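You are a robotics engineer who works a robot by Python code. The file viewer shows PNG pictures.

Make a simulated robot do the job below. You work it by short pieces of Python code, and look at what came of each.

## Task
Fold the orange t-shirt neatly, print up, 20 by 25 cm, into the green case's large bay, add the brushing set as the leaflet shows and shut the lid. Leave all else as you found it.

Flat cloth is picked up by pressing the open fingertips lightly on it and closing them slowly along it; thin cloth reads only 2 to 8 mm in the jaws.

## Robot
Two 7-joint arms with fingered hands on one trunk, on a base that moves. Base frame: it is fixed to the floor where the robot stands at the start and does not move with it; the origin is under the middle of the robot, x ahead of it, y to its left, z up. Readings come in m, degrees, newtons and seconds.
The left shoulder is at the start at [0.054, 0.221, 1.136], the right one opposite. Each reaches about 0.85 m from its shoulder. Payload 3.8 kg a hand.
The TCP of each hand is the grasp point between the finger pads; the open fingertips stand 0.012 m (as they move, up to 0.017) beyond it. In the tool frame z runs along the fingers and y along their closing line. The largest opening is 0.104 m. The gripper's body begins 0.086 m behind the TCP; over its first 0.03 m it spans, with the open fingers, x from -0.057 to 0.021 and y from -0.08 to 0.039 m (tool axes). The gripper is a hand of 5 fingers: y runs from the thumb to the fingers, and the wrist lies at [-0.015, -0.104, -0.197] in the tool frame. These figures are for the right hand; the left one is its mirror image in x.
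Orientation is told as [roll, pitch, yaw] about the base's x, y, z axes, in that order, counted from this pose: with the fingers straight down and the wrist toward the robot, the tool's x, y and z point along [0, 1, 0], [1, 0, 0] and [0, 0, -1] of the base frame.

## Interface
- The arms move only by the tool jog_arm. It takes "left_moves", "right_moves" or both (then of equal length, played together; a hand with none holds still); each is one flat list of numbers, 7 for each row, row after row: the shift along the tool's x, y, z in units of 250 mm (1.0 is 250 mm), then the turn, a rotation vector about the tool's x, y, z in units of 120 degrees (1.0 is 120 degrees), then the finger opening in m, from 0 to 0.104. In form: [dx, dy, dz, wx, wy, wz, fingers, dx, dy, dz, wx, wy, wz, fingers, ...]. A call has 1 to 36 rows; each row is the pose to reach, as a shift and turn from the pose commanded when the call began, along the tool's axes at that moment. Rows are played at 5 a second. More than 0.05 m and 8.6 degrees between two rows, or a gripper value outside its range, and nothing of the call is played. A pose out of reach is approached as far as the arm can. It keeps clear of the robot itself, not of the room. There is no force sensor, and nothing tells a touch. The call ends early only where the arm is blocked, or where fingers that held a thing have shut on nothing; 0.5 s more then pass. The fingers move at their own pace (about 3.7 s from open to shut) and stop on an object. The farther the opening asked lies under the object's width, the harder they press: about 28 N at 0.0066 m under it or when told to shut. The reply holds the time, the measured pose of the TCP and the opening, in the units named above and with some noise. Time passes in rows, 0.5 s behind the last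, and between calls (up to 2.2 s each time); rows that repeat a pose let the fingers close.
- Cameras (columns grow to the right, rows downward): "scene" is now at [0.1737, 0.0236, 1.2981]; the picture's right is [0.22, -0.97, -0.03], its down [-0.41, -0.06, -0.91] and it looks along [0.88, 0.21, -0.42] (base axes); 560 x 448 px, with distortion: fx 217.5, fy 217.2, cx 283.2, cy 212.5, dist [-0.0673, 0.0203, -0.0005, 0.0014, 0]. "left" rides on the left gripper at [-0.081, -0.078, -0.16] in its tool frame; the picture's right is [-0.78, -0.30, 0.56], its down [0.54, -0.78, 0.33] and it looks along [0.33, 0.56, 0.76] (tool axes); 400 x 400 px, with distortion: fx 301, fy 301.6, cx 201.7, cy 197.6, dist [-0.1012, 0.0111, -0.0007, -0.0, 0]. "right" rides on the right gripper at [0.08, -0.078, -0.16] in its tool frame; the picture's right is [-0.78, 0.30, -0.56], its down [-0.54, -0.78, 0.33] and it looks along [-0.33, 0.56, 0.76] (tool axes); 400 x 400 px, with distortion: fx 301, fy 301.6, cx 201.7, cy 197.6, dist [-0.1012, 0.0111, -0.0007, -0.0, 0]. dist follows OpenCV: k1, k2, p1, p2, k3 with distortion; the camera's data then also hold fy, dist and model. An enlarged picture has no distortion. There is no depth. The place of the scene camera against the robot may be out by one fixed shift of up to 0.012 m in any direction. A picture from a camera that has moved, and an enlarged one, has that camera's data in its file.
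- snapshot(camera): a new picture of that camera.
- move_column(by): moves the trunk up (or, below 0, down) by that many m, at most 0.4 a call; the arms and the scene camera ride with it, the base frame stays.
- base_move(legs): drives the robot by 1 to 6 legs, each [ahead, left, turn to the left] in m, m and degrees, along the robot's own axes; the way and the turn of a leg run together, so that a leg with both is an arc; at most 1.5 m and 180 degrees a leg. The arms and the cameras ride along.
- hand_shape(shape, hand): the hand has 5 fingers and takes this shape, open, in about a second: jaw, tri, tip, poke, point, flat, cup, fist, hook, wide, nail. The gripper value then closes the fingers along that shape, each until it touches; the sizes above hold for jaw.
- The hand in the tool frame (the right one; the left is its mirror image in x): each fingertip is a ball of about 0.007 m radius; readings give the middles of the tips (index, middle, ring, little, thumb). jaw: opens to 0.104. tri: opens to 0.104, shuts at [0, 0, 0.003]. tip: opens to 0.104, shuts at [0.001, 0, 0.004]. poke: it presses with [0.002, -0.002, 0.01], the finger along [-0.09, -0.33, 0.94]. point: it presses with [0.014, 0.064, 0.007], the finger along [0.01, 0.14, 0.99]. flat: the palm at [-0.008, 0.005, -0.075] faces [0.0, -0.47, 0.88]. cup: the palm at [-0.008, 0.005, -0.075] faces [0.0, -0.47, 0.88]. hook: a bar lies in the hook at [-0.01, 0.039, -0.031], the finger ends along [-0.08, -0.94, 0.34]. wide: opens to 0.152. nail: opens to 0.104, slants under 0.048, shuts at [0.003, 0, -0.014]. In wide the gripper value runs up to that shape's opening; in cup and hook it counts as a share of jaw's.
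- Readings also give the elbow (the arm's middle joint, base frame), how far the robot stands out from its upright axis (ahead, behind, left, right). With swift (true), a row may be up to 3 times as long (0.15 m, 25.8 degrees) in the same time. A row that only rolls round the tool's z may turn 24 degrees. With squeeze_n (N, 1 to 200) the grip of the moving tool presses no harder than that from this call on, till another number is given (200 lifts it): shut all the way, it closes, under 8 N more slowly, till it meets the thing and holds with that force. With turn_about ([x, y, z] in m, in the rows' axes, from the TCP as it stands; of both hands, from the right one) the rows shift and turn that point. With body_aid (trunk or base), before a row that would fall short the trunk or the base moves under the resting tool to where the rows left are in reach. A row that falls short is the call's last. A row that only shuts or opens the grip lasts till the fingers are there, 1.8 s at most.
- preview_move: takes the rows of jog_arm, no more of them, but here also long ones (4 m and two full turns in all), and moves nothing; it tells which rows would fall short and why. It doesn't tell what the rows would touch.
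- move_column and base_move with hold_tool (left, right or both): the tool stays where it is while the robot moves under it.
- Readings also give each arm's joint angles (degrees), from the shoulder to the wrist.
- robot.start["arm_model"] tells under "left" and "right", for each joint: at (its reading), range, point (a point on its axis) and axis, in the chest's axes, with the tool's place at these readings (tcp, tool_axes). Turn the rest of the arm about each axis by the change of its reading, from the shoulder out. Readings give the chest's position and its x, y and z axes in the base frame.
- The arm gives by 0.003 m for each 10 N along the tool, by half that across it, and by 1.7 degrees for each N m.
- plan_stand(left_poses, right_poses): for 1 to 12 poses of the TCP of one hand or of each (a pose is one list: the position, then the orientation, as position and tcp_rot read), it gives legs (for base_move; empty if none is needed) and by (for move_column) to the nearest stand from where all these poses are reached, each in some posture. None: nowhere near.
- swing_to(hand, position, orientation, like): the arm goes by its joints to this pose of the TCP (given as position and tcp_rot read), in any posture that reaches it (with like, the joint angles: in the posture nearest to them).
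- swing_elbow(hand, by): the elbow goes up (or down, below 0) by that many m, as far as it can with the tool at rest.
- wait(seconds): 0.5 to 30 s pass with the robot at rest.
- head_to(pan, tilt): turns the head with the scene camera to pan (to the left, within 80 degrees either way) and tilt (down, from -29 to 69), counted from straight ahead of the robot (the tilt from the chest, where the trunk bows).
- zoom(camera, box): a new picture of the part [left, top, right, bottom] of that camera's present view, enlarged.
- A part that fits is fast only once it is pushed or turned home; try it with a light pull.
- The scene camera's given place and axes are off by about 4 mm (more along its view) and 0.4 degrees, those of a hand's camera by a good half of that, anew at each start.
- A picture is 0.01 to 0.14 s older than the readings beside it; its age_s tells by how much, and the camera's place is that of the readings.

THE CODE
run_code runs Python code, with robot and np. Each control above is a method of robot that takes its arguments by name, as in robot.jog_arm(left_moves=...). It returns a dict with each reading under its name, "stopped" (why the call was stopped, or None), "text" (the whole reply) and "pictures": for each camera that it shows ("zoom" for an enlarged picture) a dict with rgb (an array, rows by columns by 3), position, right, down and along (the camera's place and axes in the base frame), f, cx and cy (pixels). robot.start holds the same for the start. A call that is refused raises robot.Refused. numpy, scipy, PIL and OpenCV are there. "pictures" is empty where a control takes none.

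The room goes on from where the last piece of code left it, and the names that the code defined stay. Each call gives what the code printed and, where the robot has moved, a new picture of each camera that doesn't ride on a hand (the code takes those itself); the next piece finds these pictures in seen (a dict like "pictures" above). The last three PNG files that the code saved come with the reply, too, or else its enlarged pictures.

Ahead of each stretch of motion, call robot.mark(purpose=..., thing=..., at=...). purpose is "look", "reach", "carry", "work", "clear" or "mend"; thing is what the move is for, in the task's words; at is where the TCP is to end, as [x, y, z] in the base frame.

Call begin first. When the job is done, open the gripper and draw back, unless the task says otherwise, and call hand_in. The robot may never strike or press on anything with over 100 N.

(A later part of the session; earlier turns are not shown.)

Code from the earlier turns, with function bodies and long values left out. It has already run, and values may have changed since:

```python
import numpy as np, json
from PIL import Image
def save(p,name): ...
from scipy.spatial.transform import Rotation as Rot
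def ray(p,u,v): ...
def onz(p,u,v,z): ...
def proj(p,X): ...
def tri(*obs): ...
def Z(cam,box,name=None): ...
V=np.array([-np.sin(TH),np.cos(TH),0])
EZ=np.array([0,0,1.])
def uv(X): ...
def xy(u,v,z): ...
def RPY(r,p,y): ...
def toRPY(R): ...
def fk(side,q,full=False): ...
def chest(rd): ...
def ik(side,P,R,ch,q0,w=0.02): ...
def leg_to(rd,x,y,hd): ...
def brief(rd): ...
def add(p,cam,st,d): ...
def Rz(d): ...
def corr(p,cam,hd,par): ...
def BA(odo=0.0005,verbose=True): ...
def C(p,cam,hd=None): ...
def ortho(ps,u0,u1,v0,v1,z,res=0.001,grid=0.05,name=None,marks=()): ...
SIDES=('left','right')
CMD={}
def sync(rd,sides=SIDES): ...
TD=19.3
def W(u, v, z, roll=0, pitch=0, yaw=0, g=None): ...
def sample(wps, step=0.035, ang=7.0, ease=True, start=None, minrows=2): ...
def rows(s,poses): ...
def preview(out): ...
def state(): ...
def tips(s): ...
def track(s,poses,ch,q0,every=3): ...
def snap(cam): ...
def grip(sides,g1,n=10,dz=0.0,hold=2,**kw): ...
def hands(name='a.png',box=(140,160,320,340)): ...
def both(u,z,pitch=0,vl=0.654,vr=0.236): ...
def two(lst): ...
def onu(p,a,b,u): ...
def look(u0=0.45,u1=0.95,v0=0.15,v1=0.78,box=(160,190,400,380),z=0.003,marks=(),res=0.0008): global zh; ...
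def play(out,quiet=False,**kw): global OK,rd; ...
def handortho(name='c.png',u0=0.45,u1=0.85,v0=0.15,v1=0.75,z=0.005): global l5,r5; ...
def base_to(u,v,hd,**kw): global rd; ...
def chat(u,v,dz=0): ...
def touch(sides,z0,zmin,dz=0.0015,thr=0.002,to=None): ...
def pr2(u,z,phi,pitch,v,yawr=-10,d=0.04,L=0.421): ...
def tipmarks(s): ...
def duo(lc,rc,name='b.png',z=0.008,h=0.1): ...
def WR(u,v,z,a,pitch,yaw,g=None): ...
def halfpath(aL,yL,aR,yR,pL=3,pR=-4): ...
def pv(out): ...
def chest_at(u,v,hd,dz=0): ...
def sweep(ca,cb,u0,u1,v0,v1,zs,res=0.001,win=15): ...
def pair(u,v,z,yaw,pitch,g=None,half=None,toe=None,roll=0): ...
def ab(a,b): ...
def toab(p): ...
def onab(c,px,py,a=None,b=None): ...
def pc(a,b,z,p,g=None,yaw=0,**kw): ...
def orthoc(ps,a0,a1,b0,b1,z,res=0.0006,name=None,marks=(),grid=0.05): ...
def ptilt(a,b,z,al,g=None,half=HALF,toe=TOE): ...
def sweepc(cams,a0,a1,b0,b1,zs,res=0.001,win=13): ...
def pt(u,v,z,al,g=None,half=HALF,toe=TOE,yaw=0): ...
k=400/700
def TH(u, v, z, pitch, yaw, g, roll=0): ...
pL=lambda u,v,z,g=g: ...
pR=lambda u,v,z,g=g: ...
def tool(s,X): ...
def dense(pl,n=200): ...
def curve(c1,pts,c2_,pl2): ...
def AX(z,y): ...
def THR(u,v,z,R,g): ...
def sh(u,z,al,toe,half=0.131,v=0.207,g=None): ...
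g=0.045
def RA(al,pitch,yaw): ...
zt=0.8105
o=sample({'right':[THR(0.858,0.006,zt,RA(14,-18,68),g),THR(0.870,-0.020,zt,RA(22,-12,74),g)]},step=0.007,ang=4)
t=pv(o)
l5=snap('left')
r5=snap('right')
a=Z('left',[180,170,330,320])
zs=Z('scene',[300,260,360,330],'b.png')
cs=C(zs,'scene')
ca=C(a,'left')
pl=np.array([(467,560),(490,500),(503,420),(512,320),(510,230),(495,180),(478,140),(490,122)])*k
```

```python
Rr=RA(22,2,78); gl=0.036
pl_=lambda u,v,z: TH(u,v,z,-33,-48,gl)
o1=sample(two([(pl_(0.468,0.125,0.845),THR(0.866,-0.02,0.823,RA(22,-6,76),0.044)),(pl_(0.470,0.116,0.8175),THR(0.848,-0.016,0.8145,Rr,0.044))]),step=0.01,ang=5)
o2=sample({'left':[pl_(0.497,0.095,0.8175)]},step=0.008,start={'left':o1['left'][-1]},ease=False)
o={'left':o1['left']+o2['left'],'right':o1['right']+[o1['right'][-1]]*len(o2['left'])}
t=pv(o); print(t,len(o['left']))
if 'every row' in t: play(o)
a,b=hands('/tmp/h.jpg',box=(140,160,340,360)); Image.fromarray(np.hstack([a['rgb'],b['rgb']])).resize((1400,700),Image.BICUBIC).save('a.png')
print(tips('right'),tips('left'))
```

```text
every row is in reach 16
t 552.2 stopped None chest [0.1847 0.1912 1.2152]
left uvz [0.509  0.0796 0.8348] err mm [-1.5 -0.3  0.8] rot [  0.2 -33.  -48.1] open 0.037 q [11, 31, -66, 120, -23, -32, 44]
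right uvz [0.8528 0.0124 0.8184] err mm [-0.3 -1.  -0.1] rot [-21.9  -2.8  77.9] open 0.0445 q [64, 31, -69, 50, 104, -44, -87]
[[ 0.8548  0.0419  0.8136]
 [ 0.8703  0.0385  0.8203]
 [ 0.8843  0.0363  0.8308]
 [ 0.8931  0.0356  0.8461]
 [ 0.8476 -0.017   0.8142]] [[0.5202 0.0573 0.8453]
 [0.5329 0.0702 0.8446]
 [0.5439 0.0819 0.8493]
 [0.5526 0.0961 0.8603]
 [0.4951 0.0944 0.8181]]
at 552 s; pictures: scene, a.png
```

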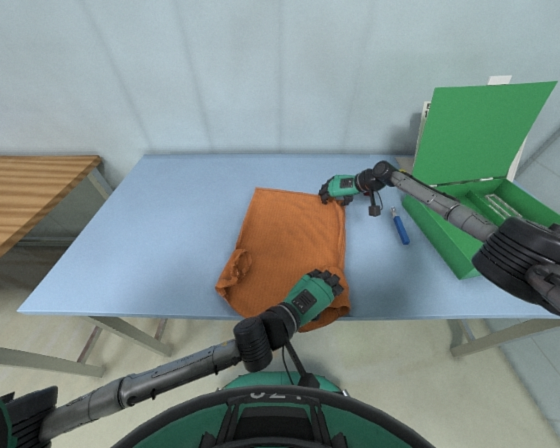

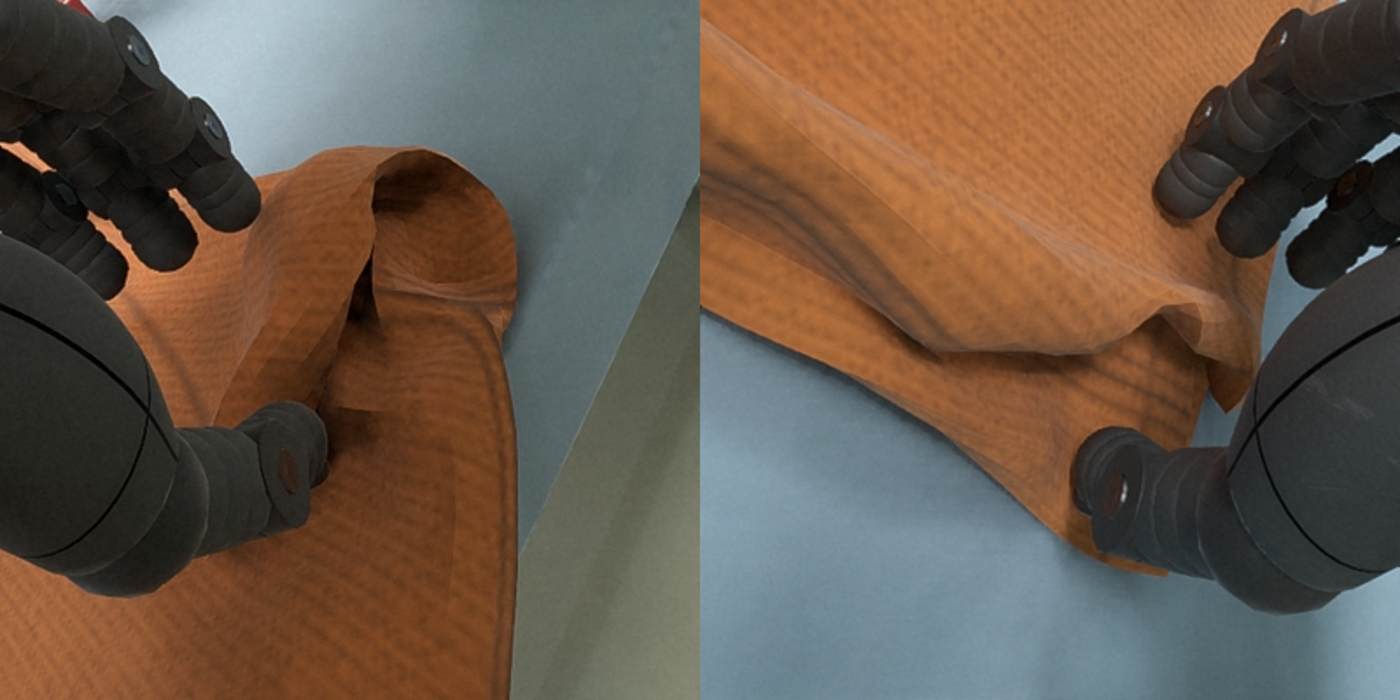

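```python
o1=sample({'left':[TH(0.497,0.095,0.817,-7,-52,0.04)]},step=0.01,ang=5)
o1['right']=[list(CMD['right'])]*len(o1['left'])
n=10; o2={'left':[],'right':[]}
for i in range(n+2):
    f=min(1,(i+1)/n); gg=0.04*(1-f)
    p=TH(0.497+0.005*f,0.095-0.006*f,0.817+0.002*f,-7,-52,gg); o2['left'].append(p)
    P,R,g0=CMD['right']; o2['right'].append([P-EZ*0.001*f,R,g0*(1-f)])
o={s:o1[s]+o2[s] for s in SIDES}; t=pv(o); print(t)
if 'every row' in t: play(o)
a,b=hands('/tmp/h.jpg',box=(140,160,340,360)); Image.fromarray(np.hstack([a['rgb'],b['rgb']])).resize((1400,700),Image.BICUBIC).save('a.png')
look(0.42,1.0,-0.08,0.45,box=(180,180,380,340),res=0.0008)
```

```text
every row is in reach
t 556.8 stopped None chest [0.1847 0.1912 1.2152]
left uvz [0.5052 0.0828 0.8226] err mm [-1.5 -0.2 -0.2] rot [ -0.1  -7.1 -52.2] open 0.0011 q [32, 25, -74, 118, 13, -61, 31]
right uvz [0.8529 0.0129 0.8175] err mm [-0.2 -0.5  0. ] rot [-21.9  -2.8  77.9] open 0.0042 q [64, 30, -69, 50, 104, -44, -87]
at 557 s; pictures: scene, a.png, b.png, c.png
```

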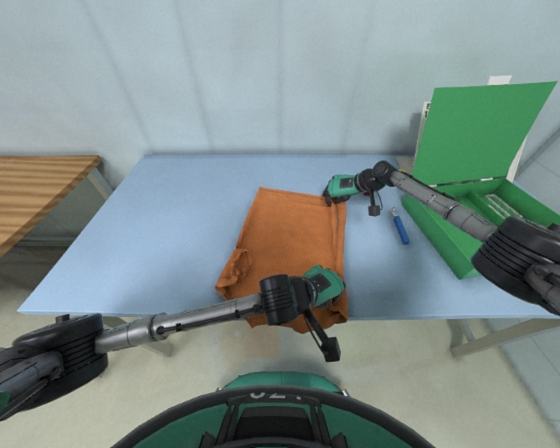

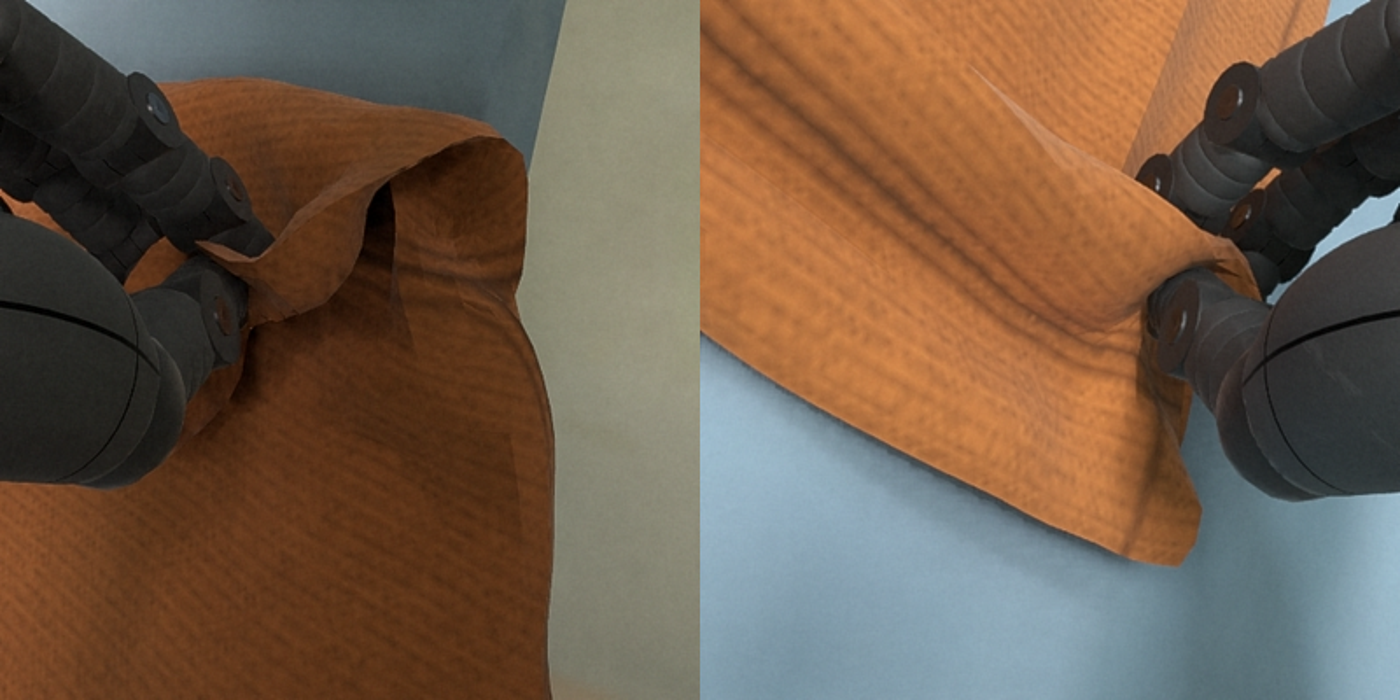

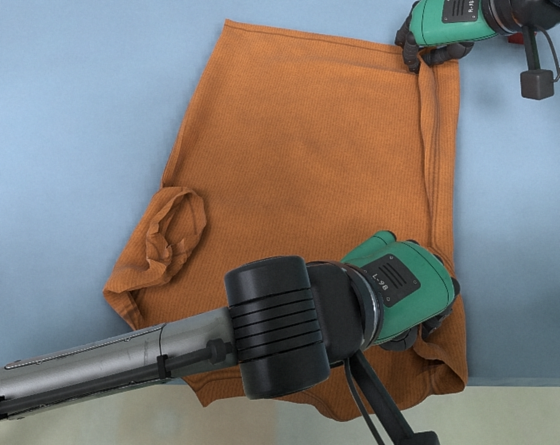

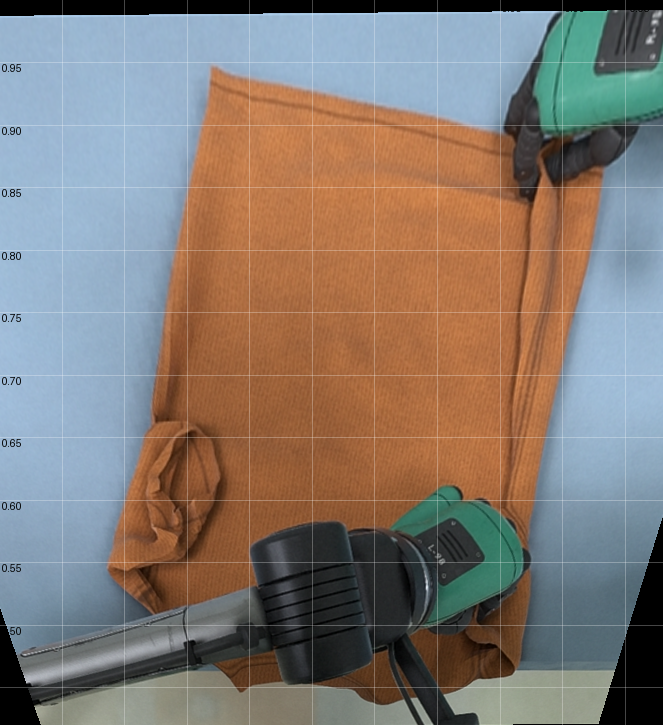

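```python
o=sample(two([(W(0.508,0.083,0.87,0,-10,-58),[xy(0.856,0.018,0.85),RA(22,-2,78),None]),(W(0.515,0.105,0.925,0,-14,-65),[xy(0.862,0.04,0.888),RA(22,-4,78),None])]),step=0.015,ang=5)
t=pv(o); print(t,len(o['left']))
if 'every row' in t: play(o)
l5=snap('left'); r5=snap('right'); Image.fromarray(np.hstack([l5['rgb'],r5['rgb']])).resize((1400,700),Image.BICUBIC).save('a.png')
look(0.42,1.0,-0.08,0.45,box=(180,180,380,340),res=0.0008)
```

```text
every row is in reach 10
t 559.8 stopped None chest [0.1848 0.1913 1.2153]
left uvz [0.5135 0.105  0.926 ] err mm [-1.5 -0.   1. ] rot [ -0.2 -14.  -64.9] open 0.0 q [42, 35, -67, 130, 36, -57, 18]
right uvz [0.8614 0.0395 0.8882] err mm [-0.6 -0.5  0.2] rot [-21.7  -8.5  80.2] open 0.0017 q [68, 32, -68, 55, 107, -48, -84]
at 560 s; pictures: scene, a.png, b.png, c.png
```

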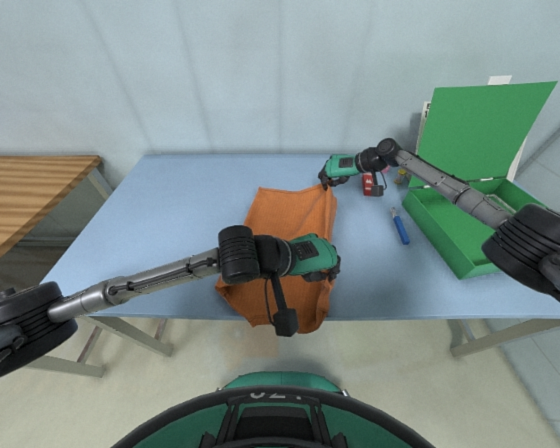

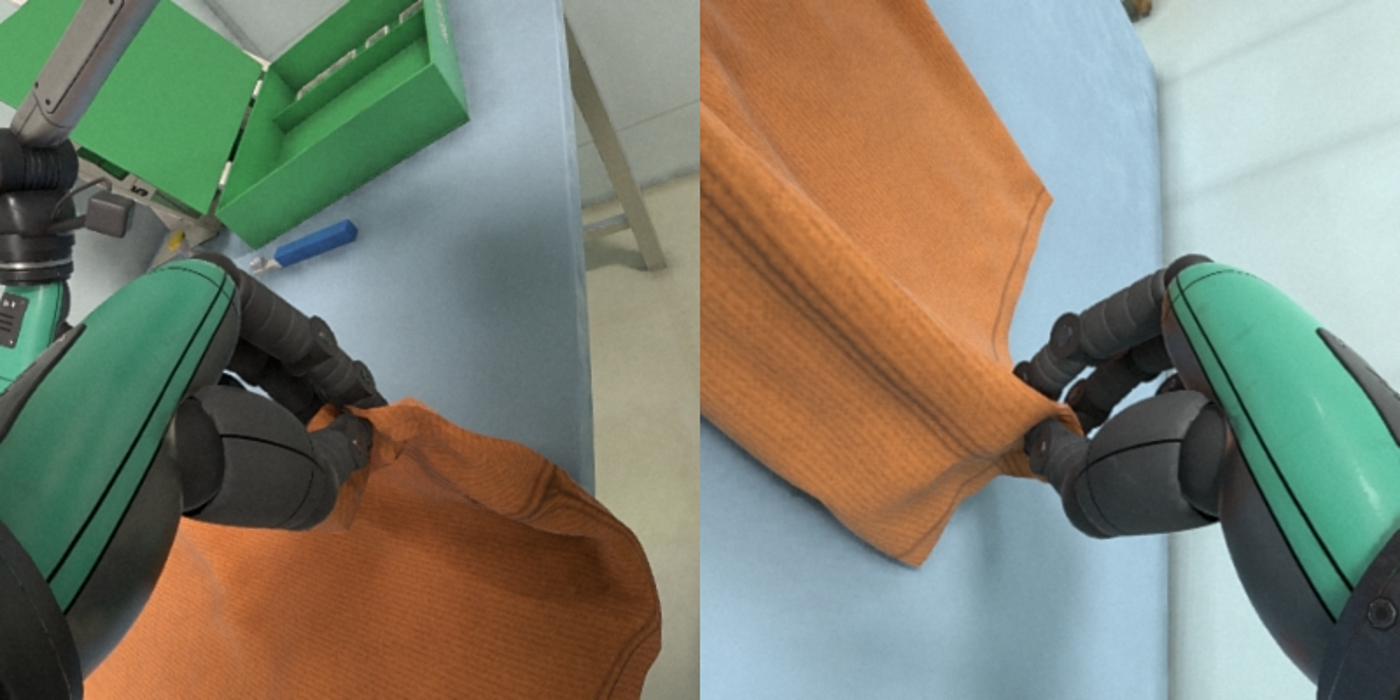

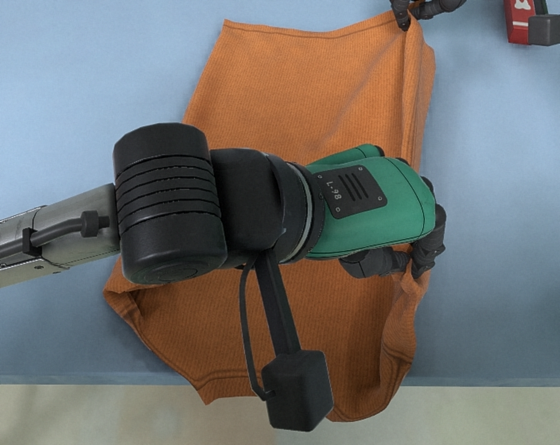

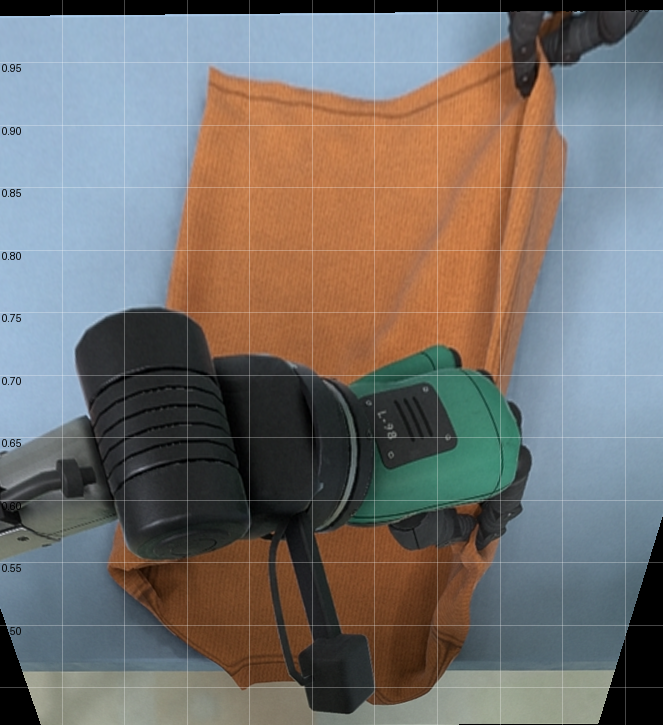

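```python
o=sample(two([(W(0.522,0.155,0.905,0,-22,-72),[xy(0.870,0.088,0.877),RA(22,0,76),None]),(W(0.532,0.208,0.845,0,-32,-78),[xy(0.878,0.135,0.838),RA(22,4,74),None])]),step=0.015,ang=5)
t=pv(o); print(t,len(o['left']))
if 'every row' in t: play(o)
l5=snap('left'); r5=snap('right'); Image.fromarray(np.hstack([l5['rgb'],r5['rgb']])).resize((1400,700),Image.BICUBIC).save('a.png')
look(0.42,1.0,-0.08,0.45,box=(180,180,380,340),res=0.0008)
```

```text
every row is in reach 11
t 563.1 stopped None chest [0.1847 0.1913 1.2149]
left uvz [0.531  0.2079 0.8459] err mm [-1.  -0.1  0.9] rot [  0.  -32.1 -77.8] open 0.0 q [31, 58, -66, 116, 118, -22, -77]
right uvz [0.8776 0.1344 0.8379] err mm [-0.4 -0.6 -0.1] rot [-21.3  -2.5  73.6] open 0.0017 q [71, 15, -77, 42, 96, -38, -68]
at 563 s; pictures: scene, a.png, b.png, c.png
```

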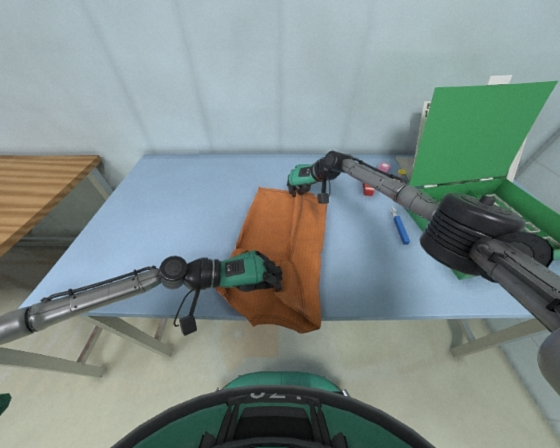

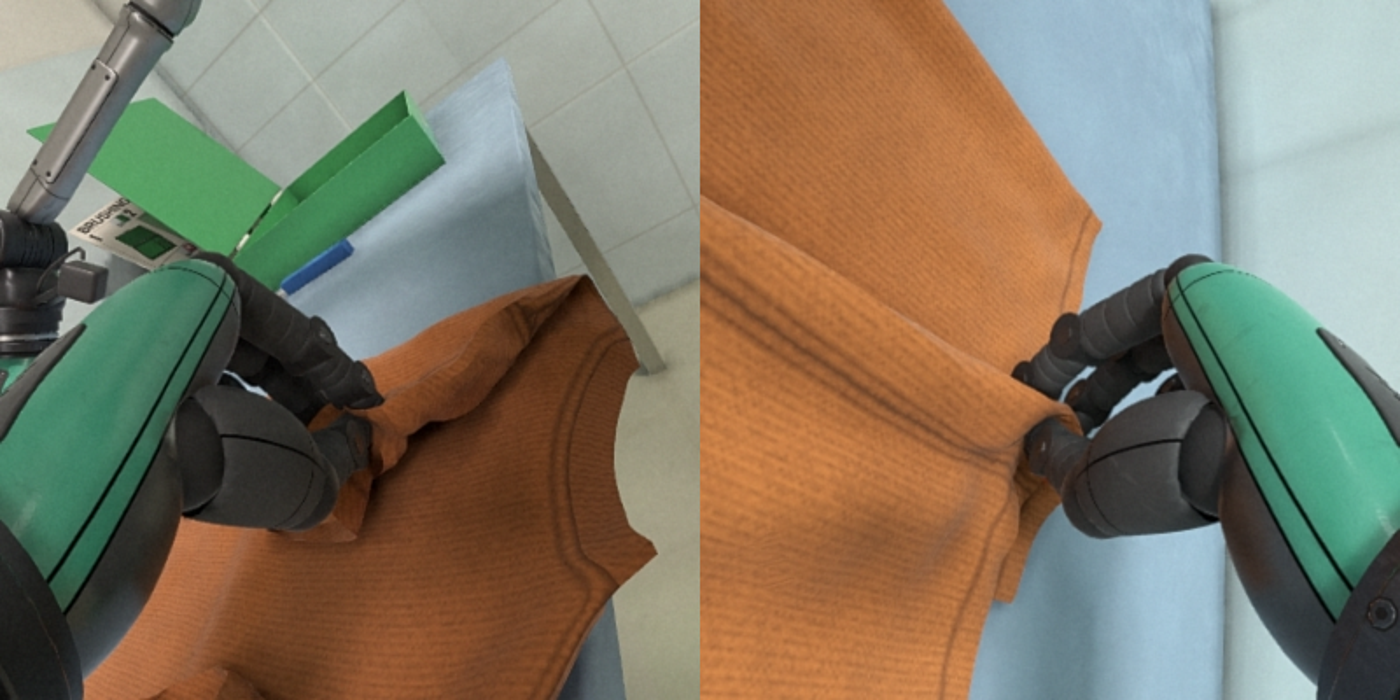

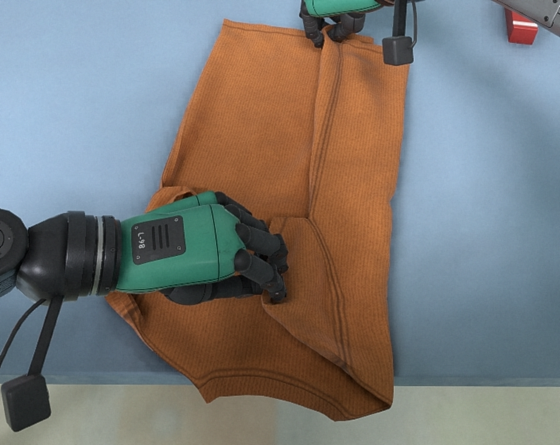

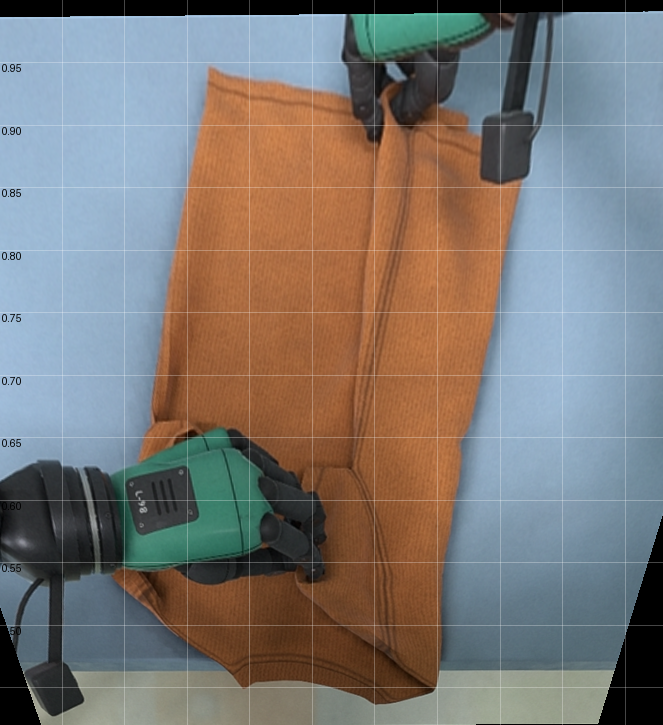

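```python
o1=sample(two([(W(0.529,0.192,0.830,0,-32,-78),[xy(0.876,0.126,0.826),RA(22,4,74),None])]),step=0.008)
o2={s:[[o1[s][-1][0]+EZ*0.001*(i+1),o1[s][-1][1],g_] for i,g_ in enumerate([0.008,0.016,0.024,0.03,0.032])] for s in SIDES}
o3=sample(two([(W(0.532,0.215,0.868,0,-30,-78,0.034),[xy(0.878,0.135,0.865),RA(22,4,74),0.034]),
               (W(0.63,0.30,0.93,0,-22,-55,0.04),[xy(0.80,0.13,0.92),RA(15,0,65),0.04]),
               (W(0.80,0.31,0.92,0,-20,-35,0.045),W(0.66,0.17,0.93,0,-15,62,0.04)),
               (W(0.905,0.275,0.875,0,-18,-25,0.045),W(0.58,0.24,0.895,0,-22,62,0.04))]),step=0.035,ang=6,start={s:o2[s][-1] for s in SIDES})
o={s:o1[s]+o2[s]+o3[s] for s in SIDES}
t=pv(o); print(t,len(o['left']))
if 'every row' in t: play(o)
l5=snap('left'); r5=snap('right'); Image.fromarray(np.hstack([l5['rgb'],r5['rgb']])).resize((1400,700),Image.BICUBIC).save('a.png')
look(0.42,1.0,-0.08,0.45,box=(180,180,380,340),res=0.0008)
```

```text
every row is in reach 26
t 569.0 stopped None chest [0.1847 0.1912 1.216 ]
left uvz [0.9041 0.2749 0.8753] err mm [-0.9 -0.1  0.3] rot [  0.  -18.  -25.2] open 0.0443 q [65, 23, -69, 57, 53, -28, 12]
right uvz [0.5799 0.2403 0.8944] err mm [-0.1  0.3 -0.6] rot [  0.  -22.2  61.8] open 0.0405 q [54, 47, -80, 122, 36, -30, 24]
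at 569 s; pictures: scene, a.png, b.png, c.png
```

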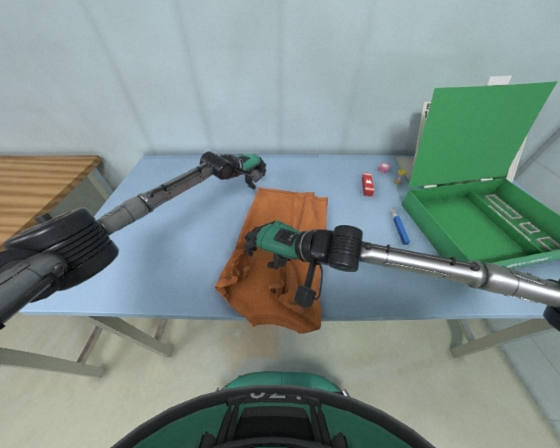

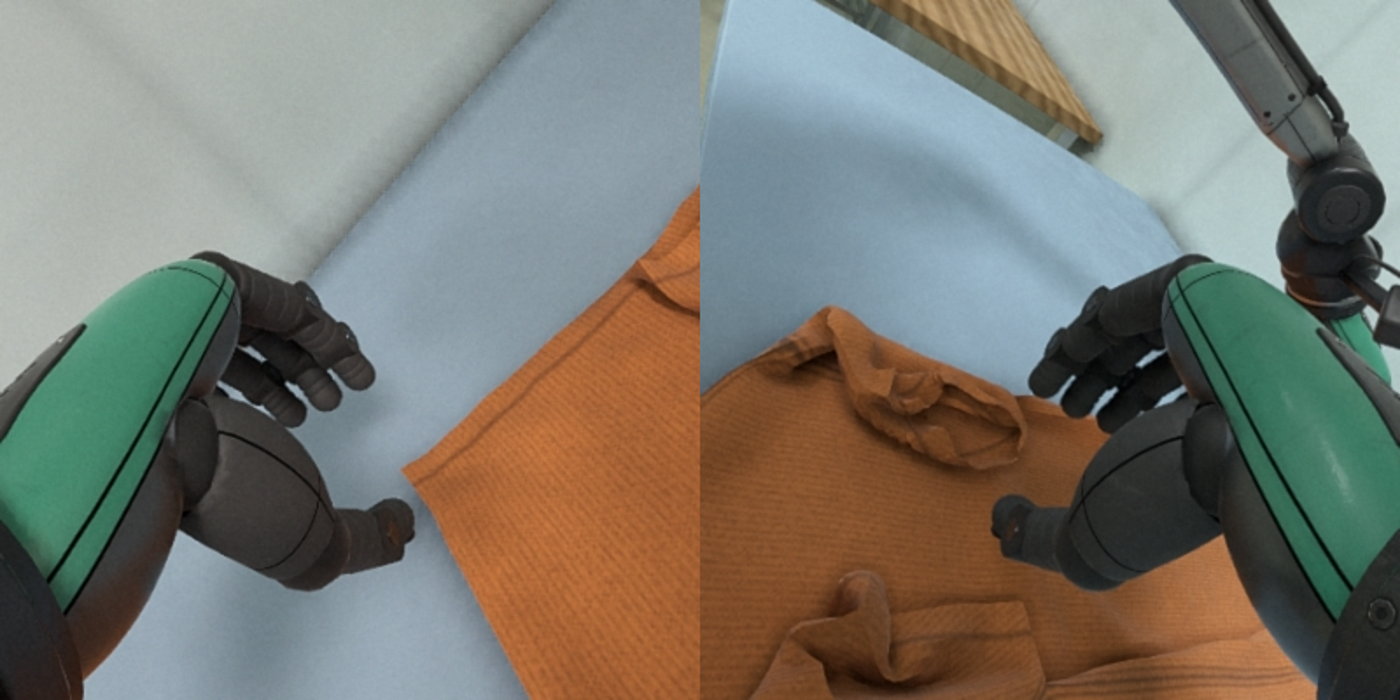

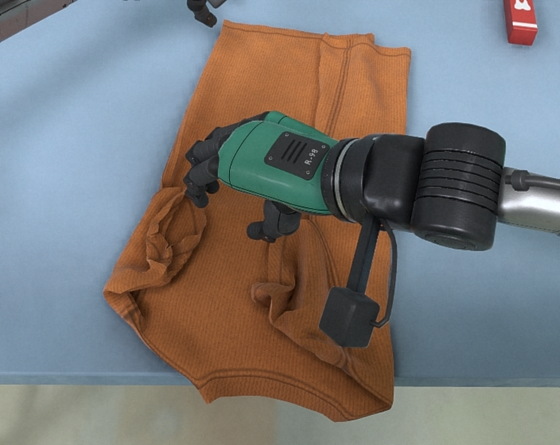

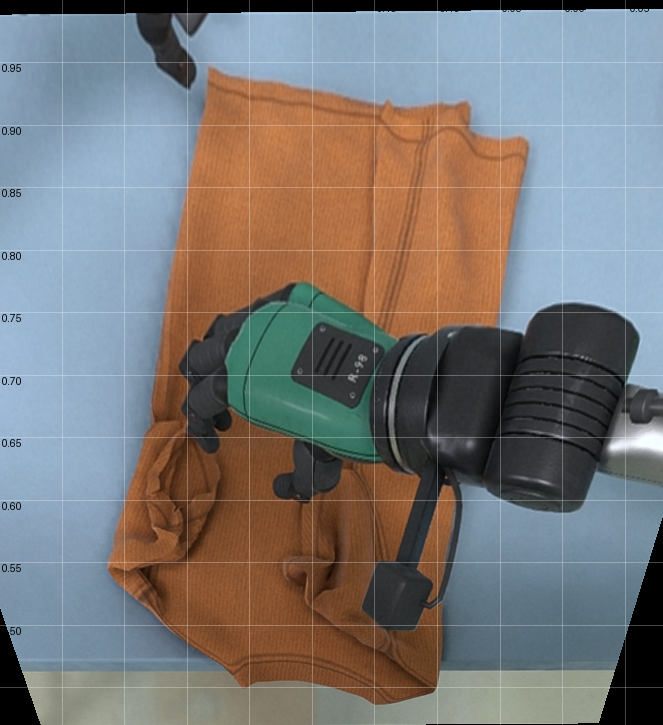

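```python
robot.mark(purpose='work',thing='orange t-shirt, left side fold',at=xy(0.75,0.28,0.82).tolist())
RL=RA(24,0,-84); gl=0.044
pL=lambda z: [xy(0.912,0.279,z),RL,gl]
o=sample(two([([xy(0.912,0.279,0.85),RA(24,-2,-70),gl],W(0.578,0.288,0.86,0,-4,70,0.04)),(pL(0.821),W(0.578,0.290,0.8195,0,0,70,0.04))]),step=0.014,ang=6.5)
t=pv(o); print(t,len(o['left']))
if 'every row' in t:
    play(o,quiet=True); print(tips('left'))
    touch(['left'],0.816,0.806,dz=0.0015,thr=0.002); state()
a,b=hands('/tmp/h.jpg',box=(140,160,340,360)); Image.fromarray(np.hstack([a['rgb'],b['rgb']])).resize((1400,700),Image.BICUBIC).save('a.png')
print(tips('right'),tips('left'))
```

```text
left hand would fall short: row 10, 11, 12, 13 (row 10: the arm is stretched; short by 0.003 m and 2.0 degrees; the last pose is in reach with the trunk moved by -0.15 m; with body_aid the robot looks for a place from which the rows are in reach) 13
[[0.5868 0.2665 0.9009]
 [0.6015 0.2582 0.9015]
 [0.6151 0.2495 0.9047]
 [0.6282 0.2407 0.9169]
 [0.5686 0.2189 0.8807]] [[0.9277 0.2579 0.8811]
 [0.9358 0.2716 0.8809]
 [0.9417 0.2864 0.8833]
 [0.9462 0.3025 0.8966]
 [0.8791 0.2876 0.8638]]
at 569 s; pictures: scene, a.png
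```

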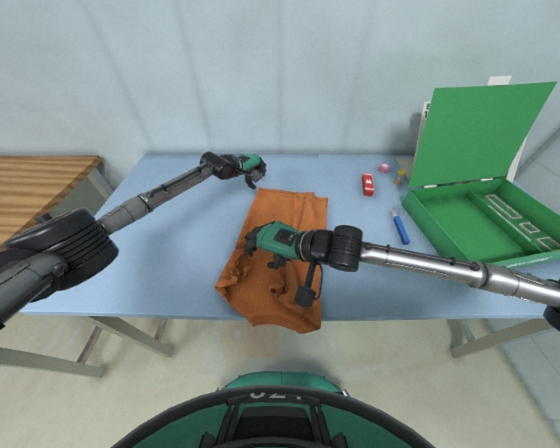

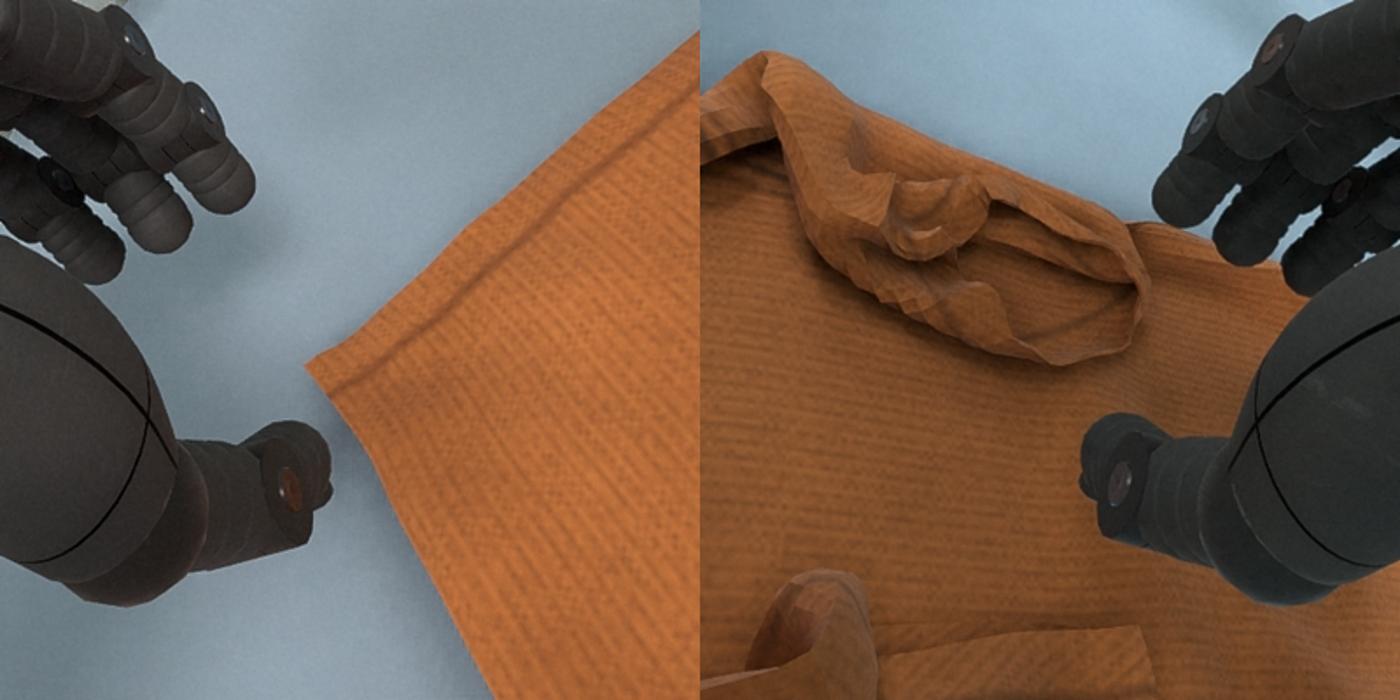

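```python
RL=RA(26,7,-74)
pL=lambda z: [xy(0.903,0.280,z),RL,gl]
o=sample(two([([xy(0.903,0.280,0.85),RA(24,0,-64),gl],W(0.578,0.288,0.86,0,-4,70,0.04)),(pL(0.821),W(0.578,0.290,0.8195,0,0,70,0.04))]),step=0.014,ang=6.5)
t=pv(o); print(t,len(o['left']))
if 'every row' in t:
    play(o,quiet=True); print(tips('left'))
    touch(['left'],0.816,0.806,dz=0.0015,thr=0.002); state()
a,b=hands('/tmp/h.jpg',box=(140,160,340,360)); Image.fromarray(np.hstack([a['rgb'],b['rgb']])).resize((1400,700),Image.BICUBIC).save('a.png')
print(tips('right'),tips('left'))
```

```text
every row is in reach 12
[[0.9076 0.251  0.8167]
 [0.9214 0.2551 0.8228]
 [0.9346 0.2584 0.8319]
 [0.9438 0.2599 0.8511]
 [0.8947 0.309  0.8197]]
left cmd 0.8160 lag 2.4 tipz [0.8135 0.8196 0.8163] open 0.0439
t 572.9 stopped None chest [0.1842 0.191  1.2155]
left uvz [0.9019 0.2792 0.8184] err mm [-1.1 -0.8  2.4] rot [ 25.   -0.7 -72.5] open 0.0439 q [69, 7, -66, 24, 92, -39, -84]
right uvz [0.5783 0.2905 0.8192] err mm [ 0.3  0.5 -0.3] rot [-0.3 -0.4 69.7] open 0.0405 q [65, 25, -91, 101, 53, -45, 12]
[[0.5817 0.3178 0.8155]
 [0.5975 0.3119 0.8162]
 [0.6126 0.3064 0.8197]
 [0.6284 0.3038 0.8317]
 [0.5689 0.2646 0.8155]] [[0.9073 0.2504 0.8135]
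 [0.9211 0.2546 0.8196]
 [0.9343 0.2579 0.8287]
 [0.9435 0.2595 0.8479]
 [0.8944 0.3085 0.8163]]
at 573 s; pictures: scene, a.png
```

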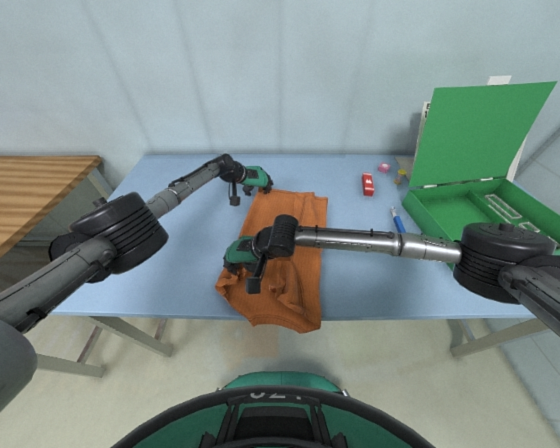

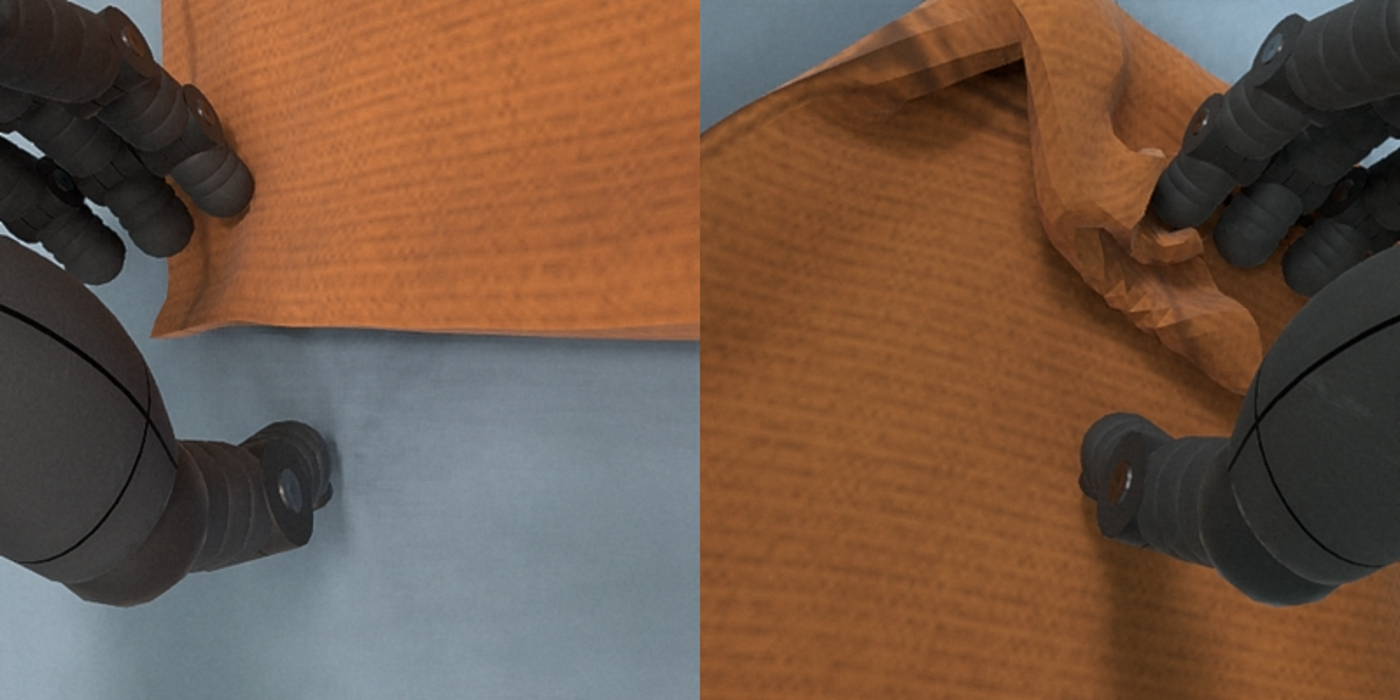

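```python
def IXR(X,R,g,s): return [X-R@np.array([0.006*(1 if s=='right' else -1),g/2+0.007,0.0035]),R,g]
P,R,g0=CMD['left']; Xi=P+R@np.array([-0.006,g0/2+0.007,0.0035])
n=11; o={'left':[],'right':[]}
for i in range(n+2):
    f=min(1,(i+1)/n); Rl=RA(26,7-7*min(1,(i+1)/2),-74)
    o['left'].append(IXR(Xi+V*0.004*f,Rl,g0*(1-f),'left'))
    P2,R2,g2=CMD['right']; o['right'].append([P2,R2,g2*(1-f)])
t=pv(o); print(t)
if 'every row' in t: play(o)
a,b=hands('/tmp/h.jpg',box=(140,160,340,360)); Image.fromarray(np.hstack([a['rgb'],b['rgb']])).resize((1400,700),Image.BICUBIC).save('a.png')
look(0.42,1.0,-0.08,0.45,box=(180,180,380,340),res=0.0008)
```

```text
left hand would fall short: row 4, 5, 6, 7, 8, 9, 10, 11, 12, 13 (row 4: the arm is stretched; short by 0.003 m and 0.0 degrees; the last pose is in reach with the trunk moved by -0.1 m; with body_aid the robot looks for a place from which the rows are in reach)
at 573 s; pictures: scene, a.png, b.png, c.png
```

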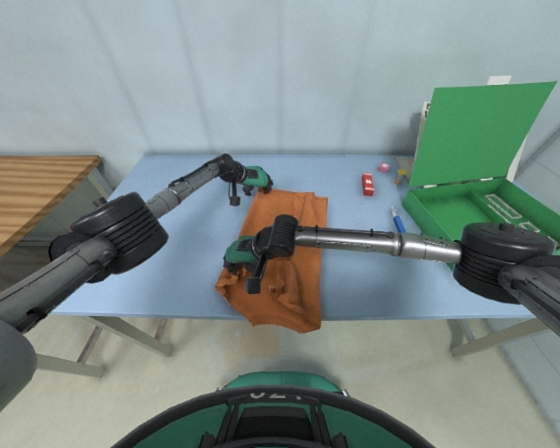

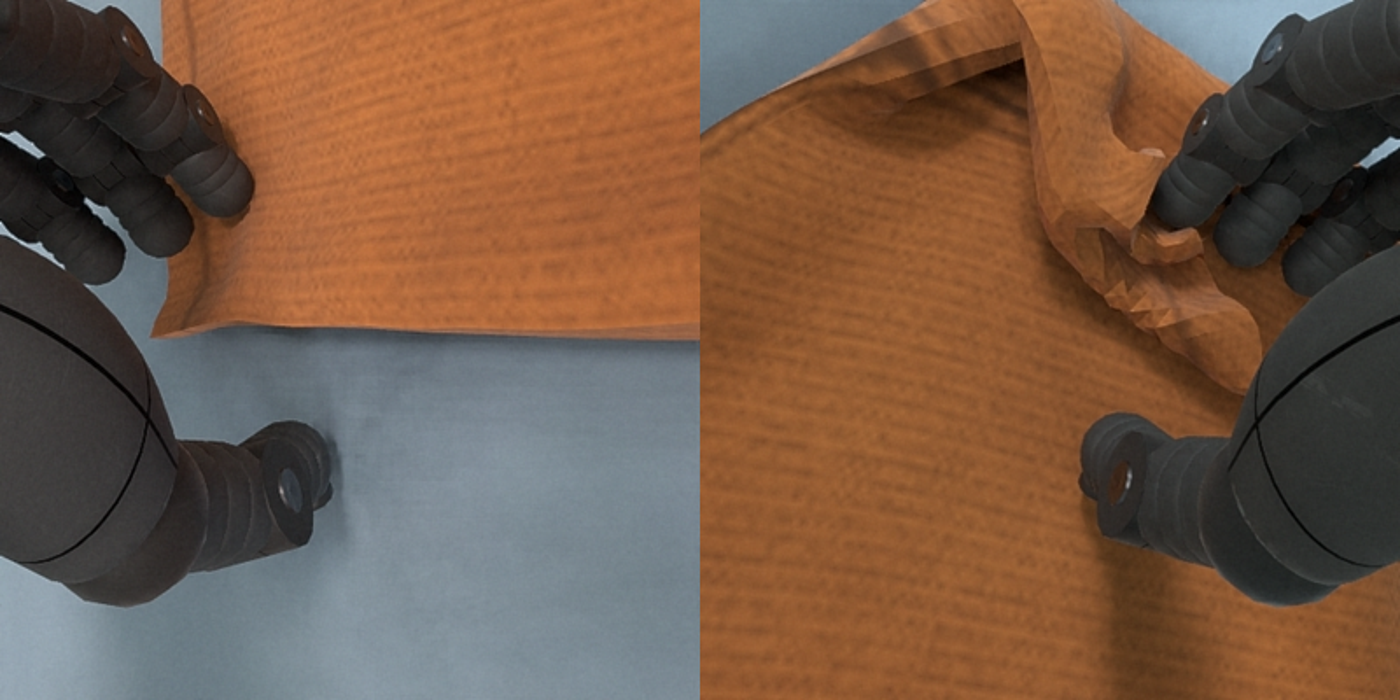

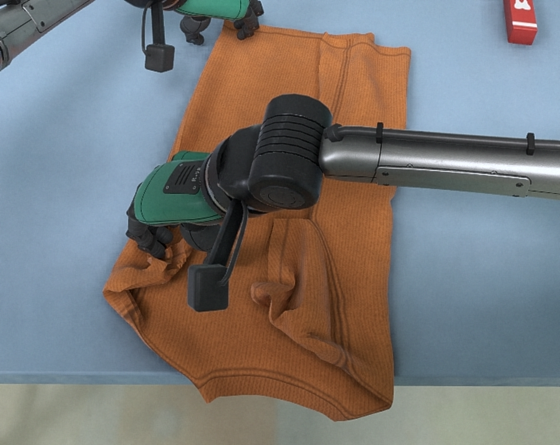

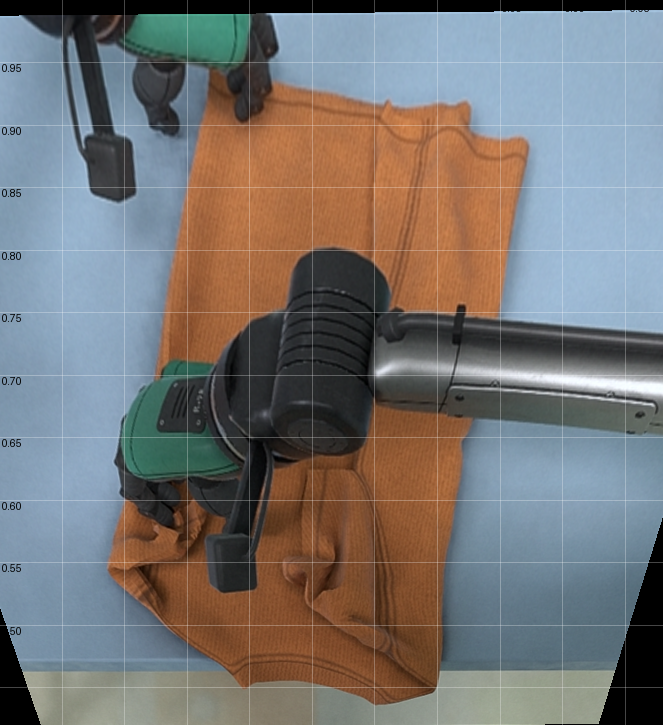

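```python
o={'left':[],'right':[]}
for i in range(n+2):
    f=min(1,(i+1)/n); f2=min(1,(i+1)/4); Rl=RA(26+2*f2,7-2.5*f2,-74+10*f2)
    o['left'].append(IXR(Xi+V*0.003*f,Rl,g0*(1-f),'left'))
    P2,R2,g2=CMD['right']; o['right'].append([P2,R2,g2*(1-f)])
print([round(float((p[0]+p[1]@np.array([0,-(p[2]/2+0.008),0.0028]))[2]),4) for p in o['left']])
t=pv(o); print(t)
if 'every row' in t: play(o)
a,b=hands('/tmp/h.jpg',box=(140,160,340,360)); Image.fromarray(np.hstack([a['rgb'],b['rgb']])).resize((1400,700),Image.BICUBIC).save('a.png')
look(0.42,1.0,-0.08,0.45,box=(180,180,380,340),res=0.0008)
```

```text
[0.8115, 0.8101, 0.8089, 0.8079, 0.8085, 0.809, 0.8095, 0.8101, 0.8106, 0.8112, 0.8117, 0.8117, 0.8117]
every row is in reach
t 576.0 stopped None chest [0.1844 0.1913 1.2155]
left uvz [0.9073 0.2621 0.818 ] err mm [-0.9 -0.6  2.7] rot [ 25.3  -8.2 -65. ] open 0.0055 q [65, 10, -66, 33, 89, -30, -71]
right uvz [0.5785 0.2907 0.8192] err mm [ 0.5  0.7 -0.3] rot [-0.3 -0.4 69.7] open 0.0025 q [65, 25, -91, 101, 53, -45, 12]
at 576 s; pictures: scene, a.png, b.png, c.png
```

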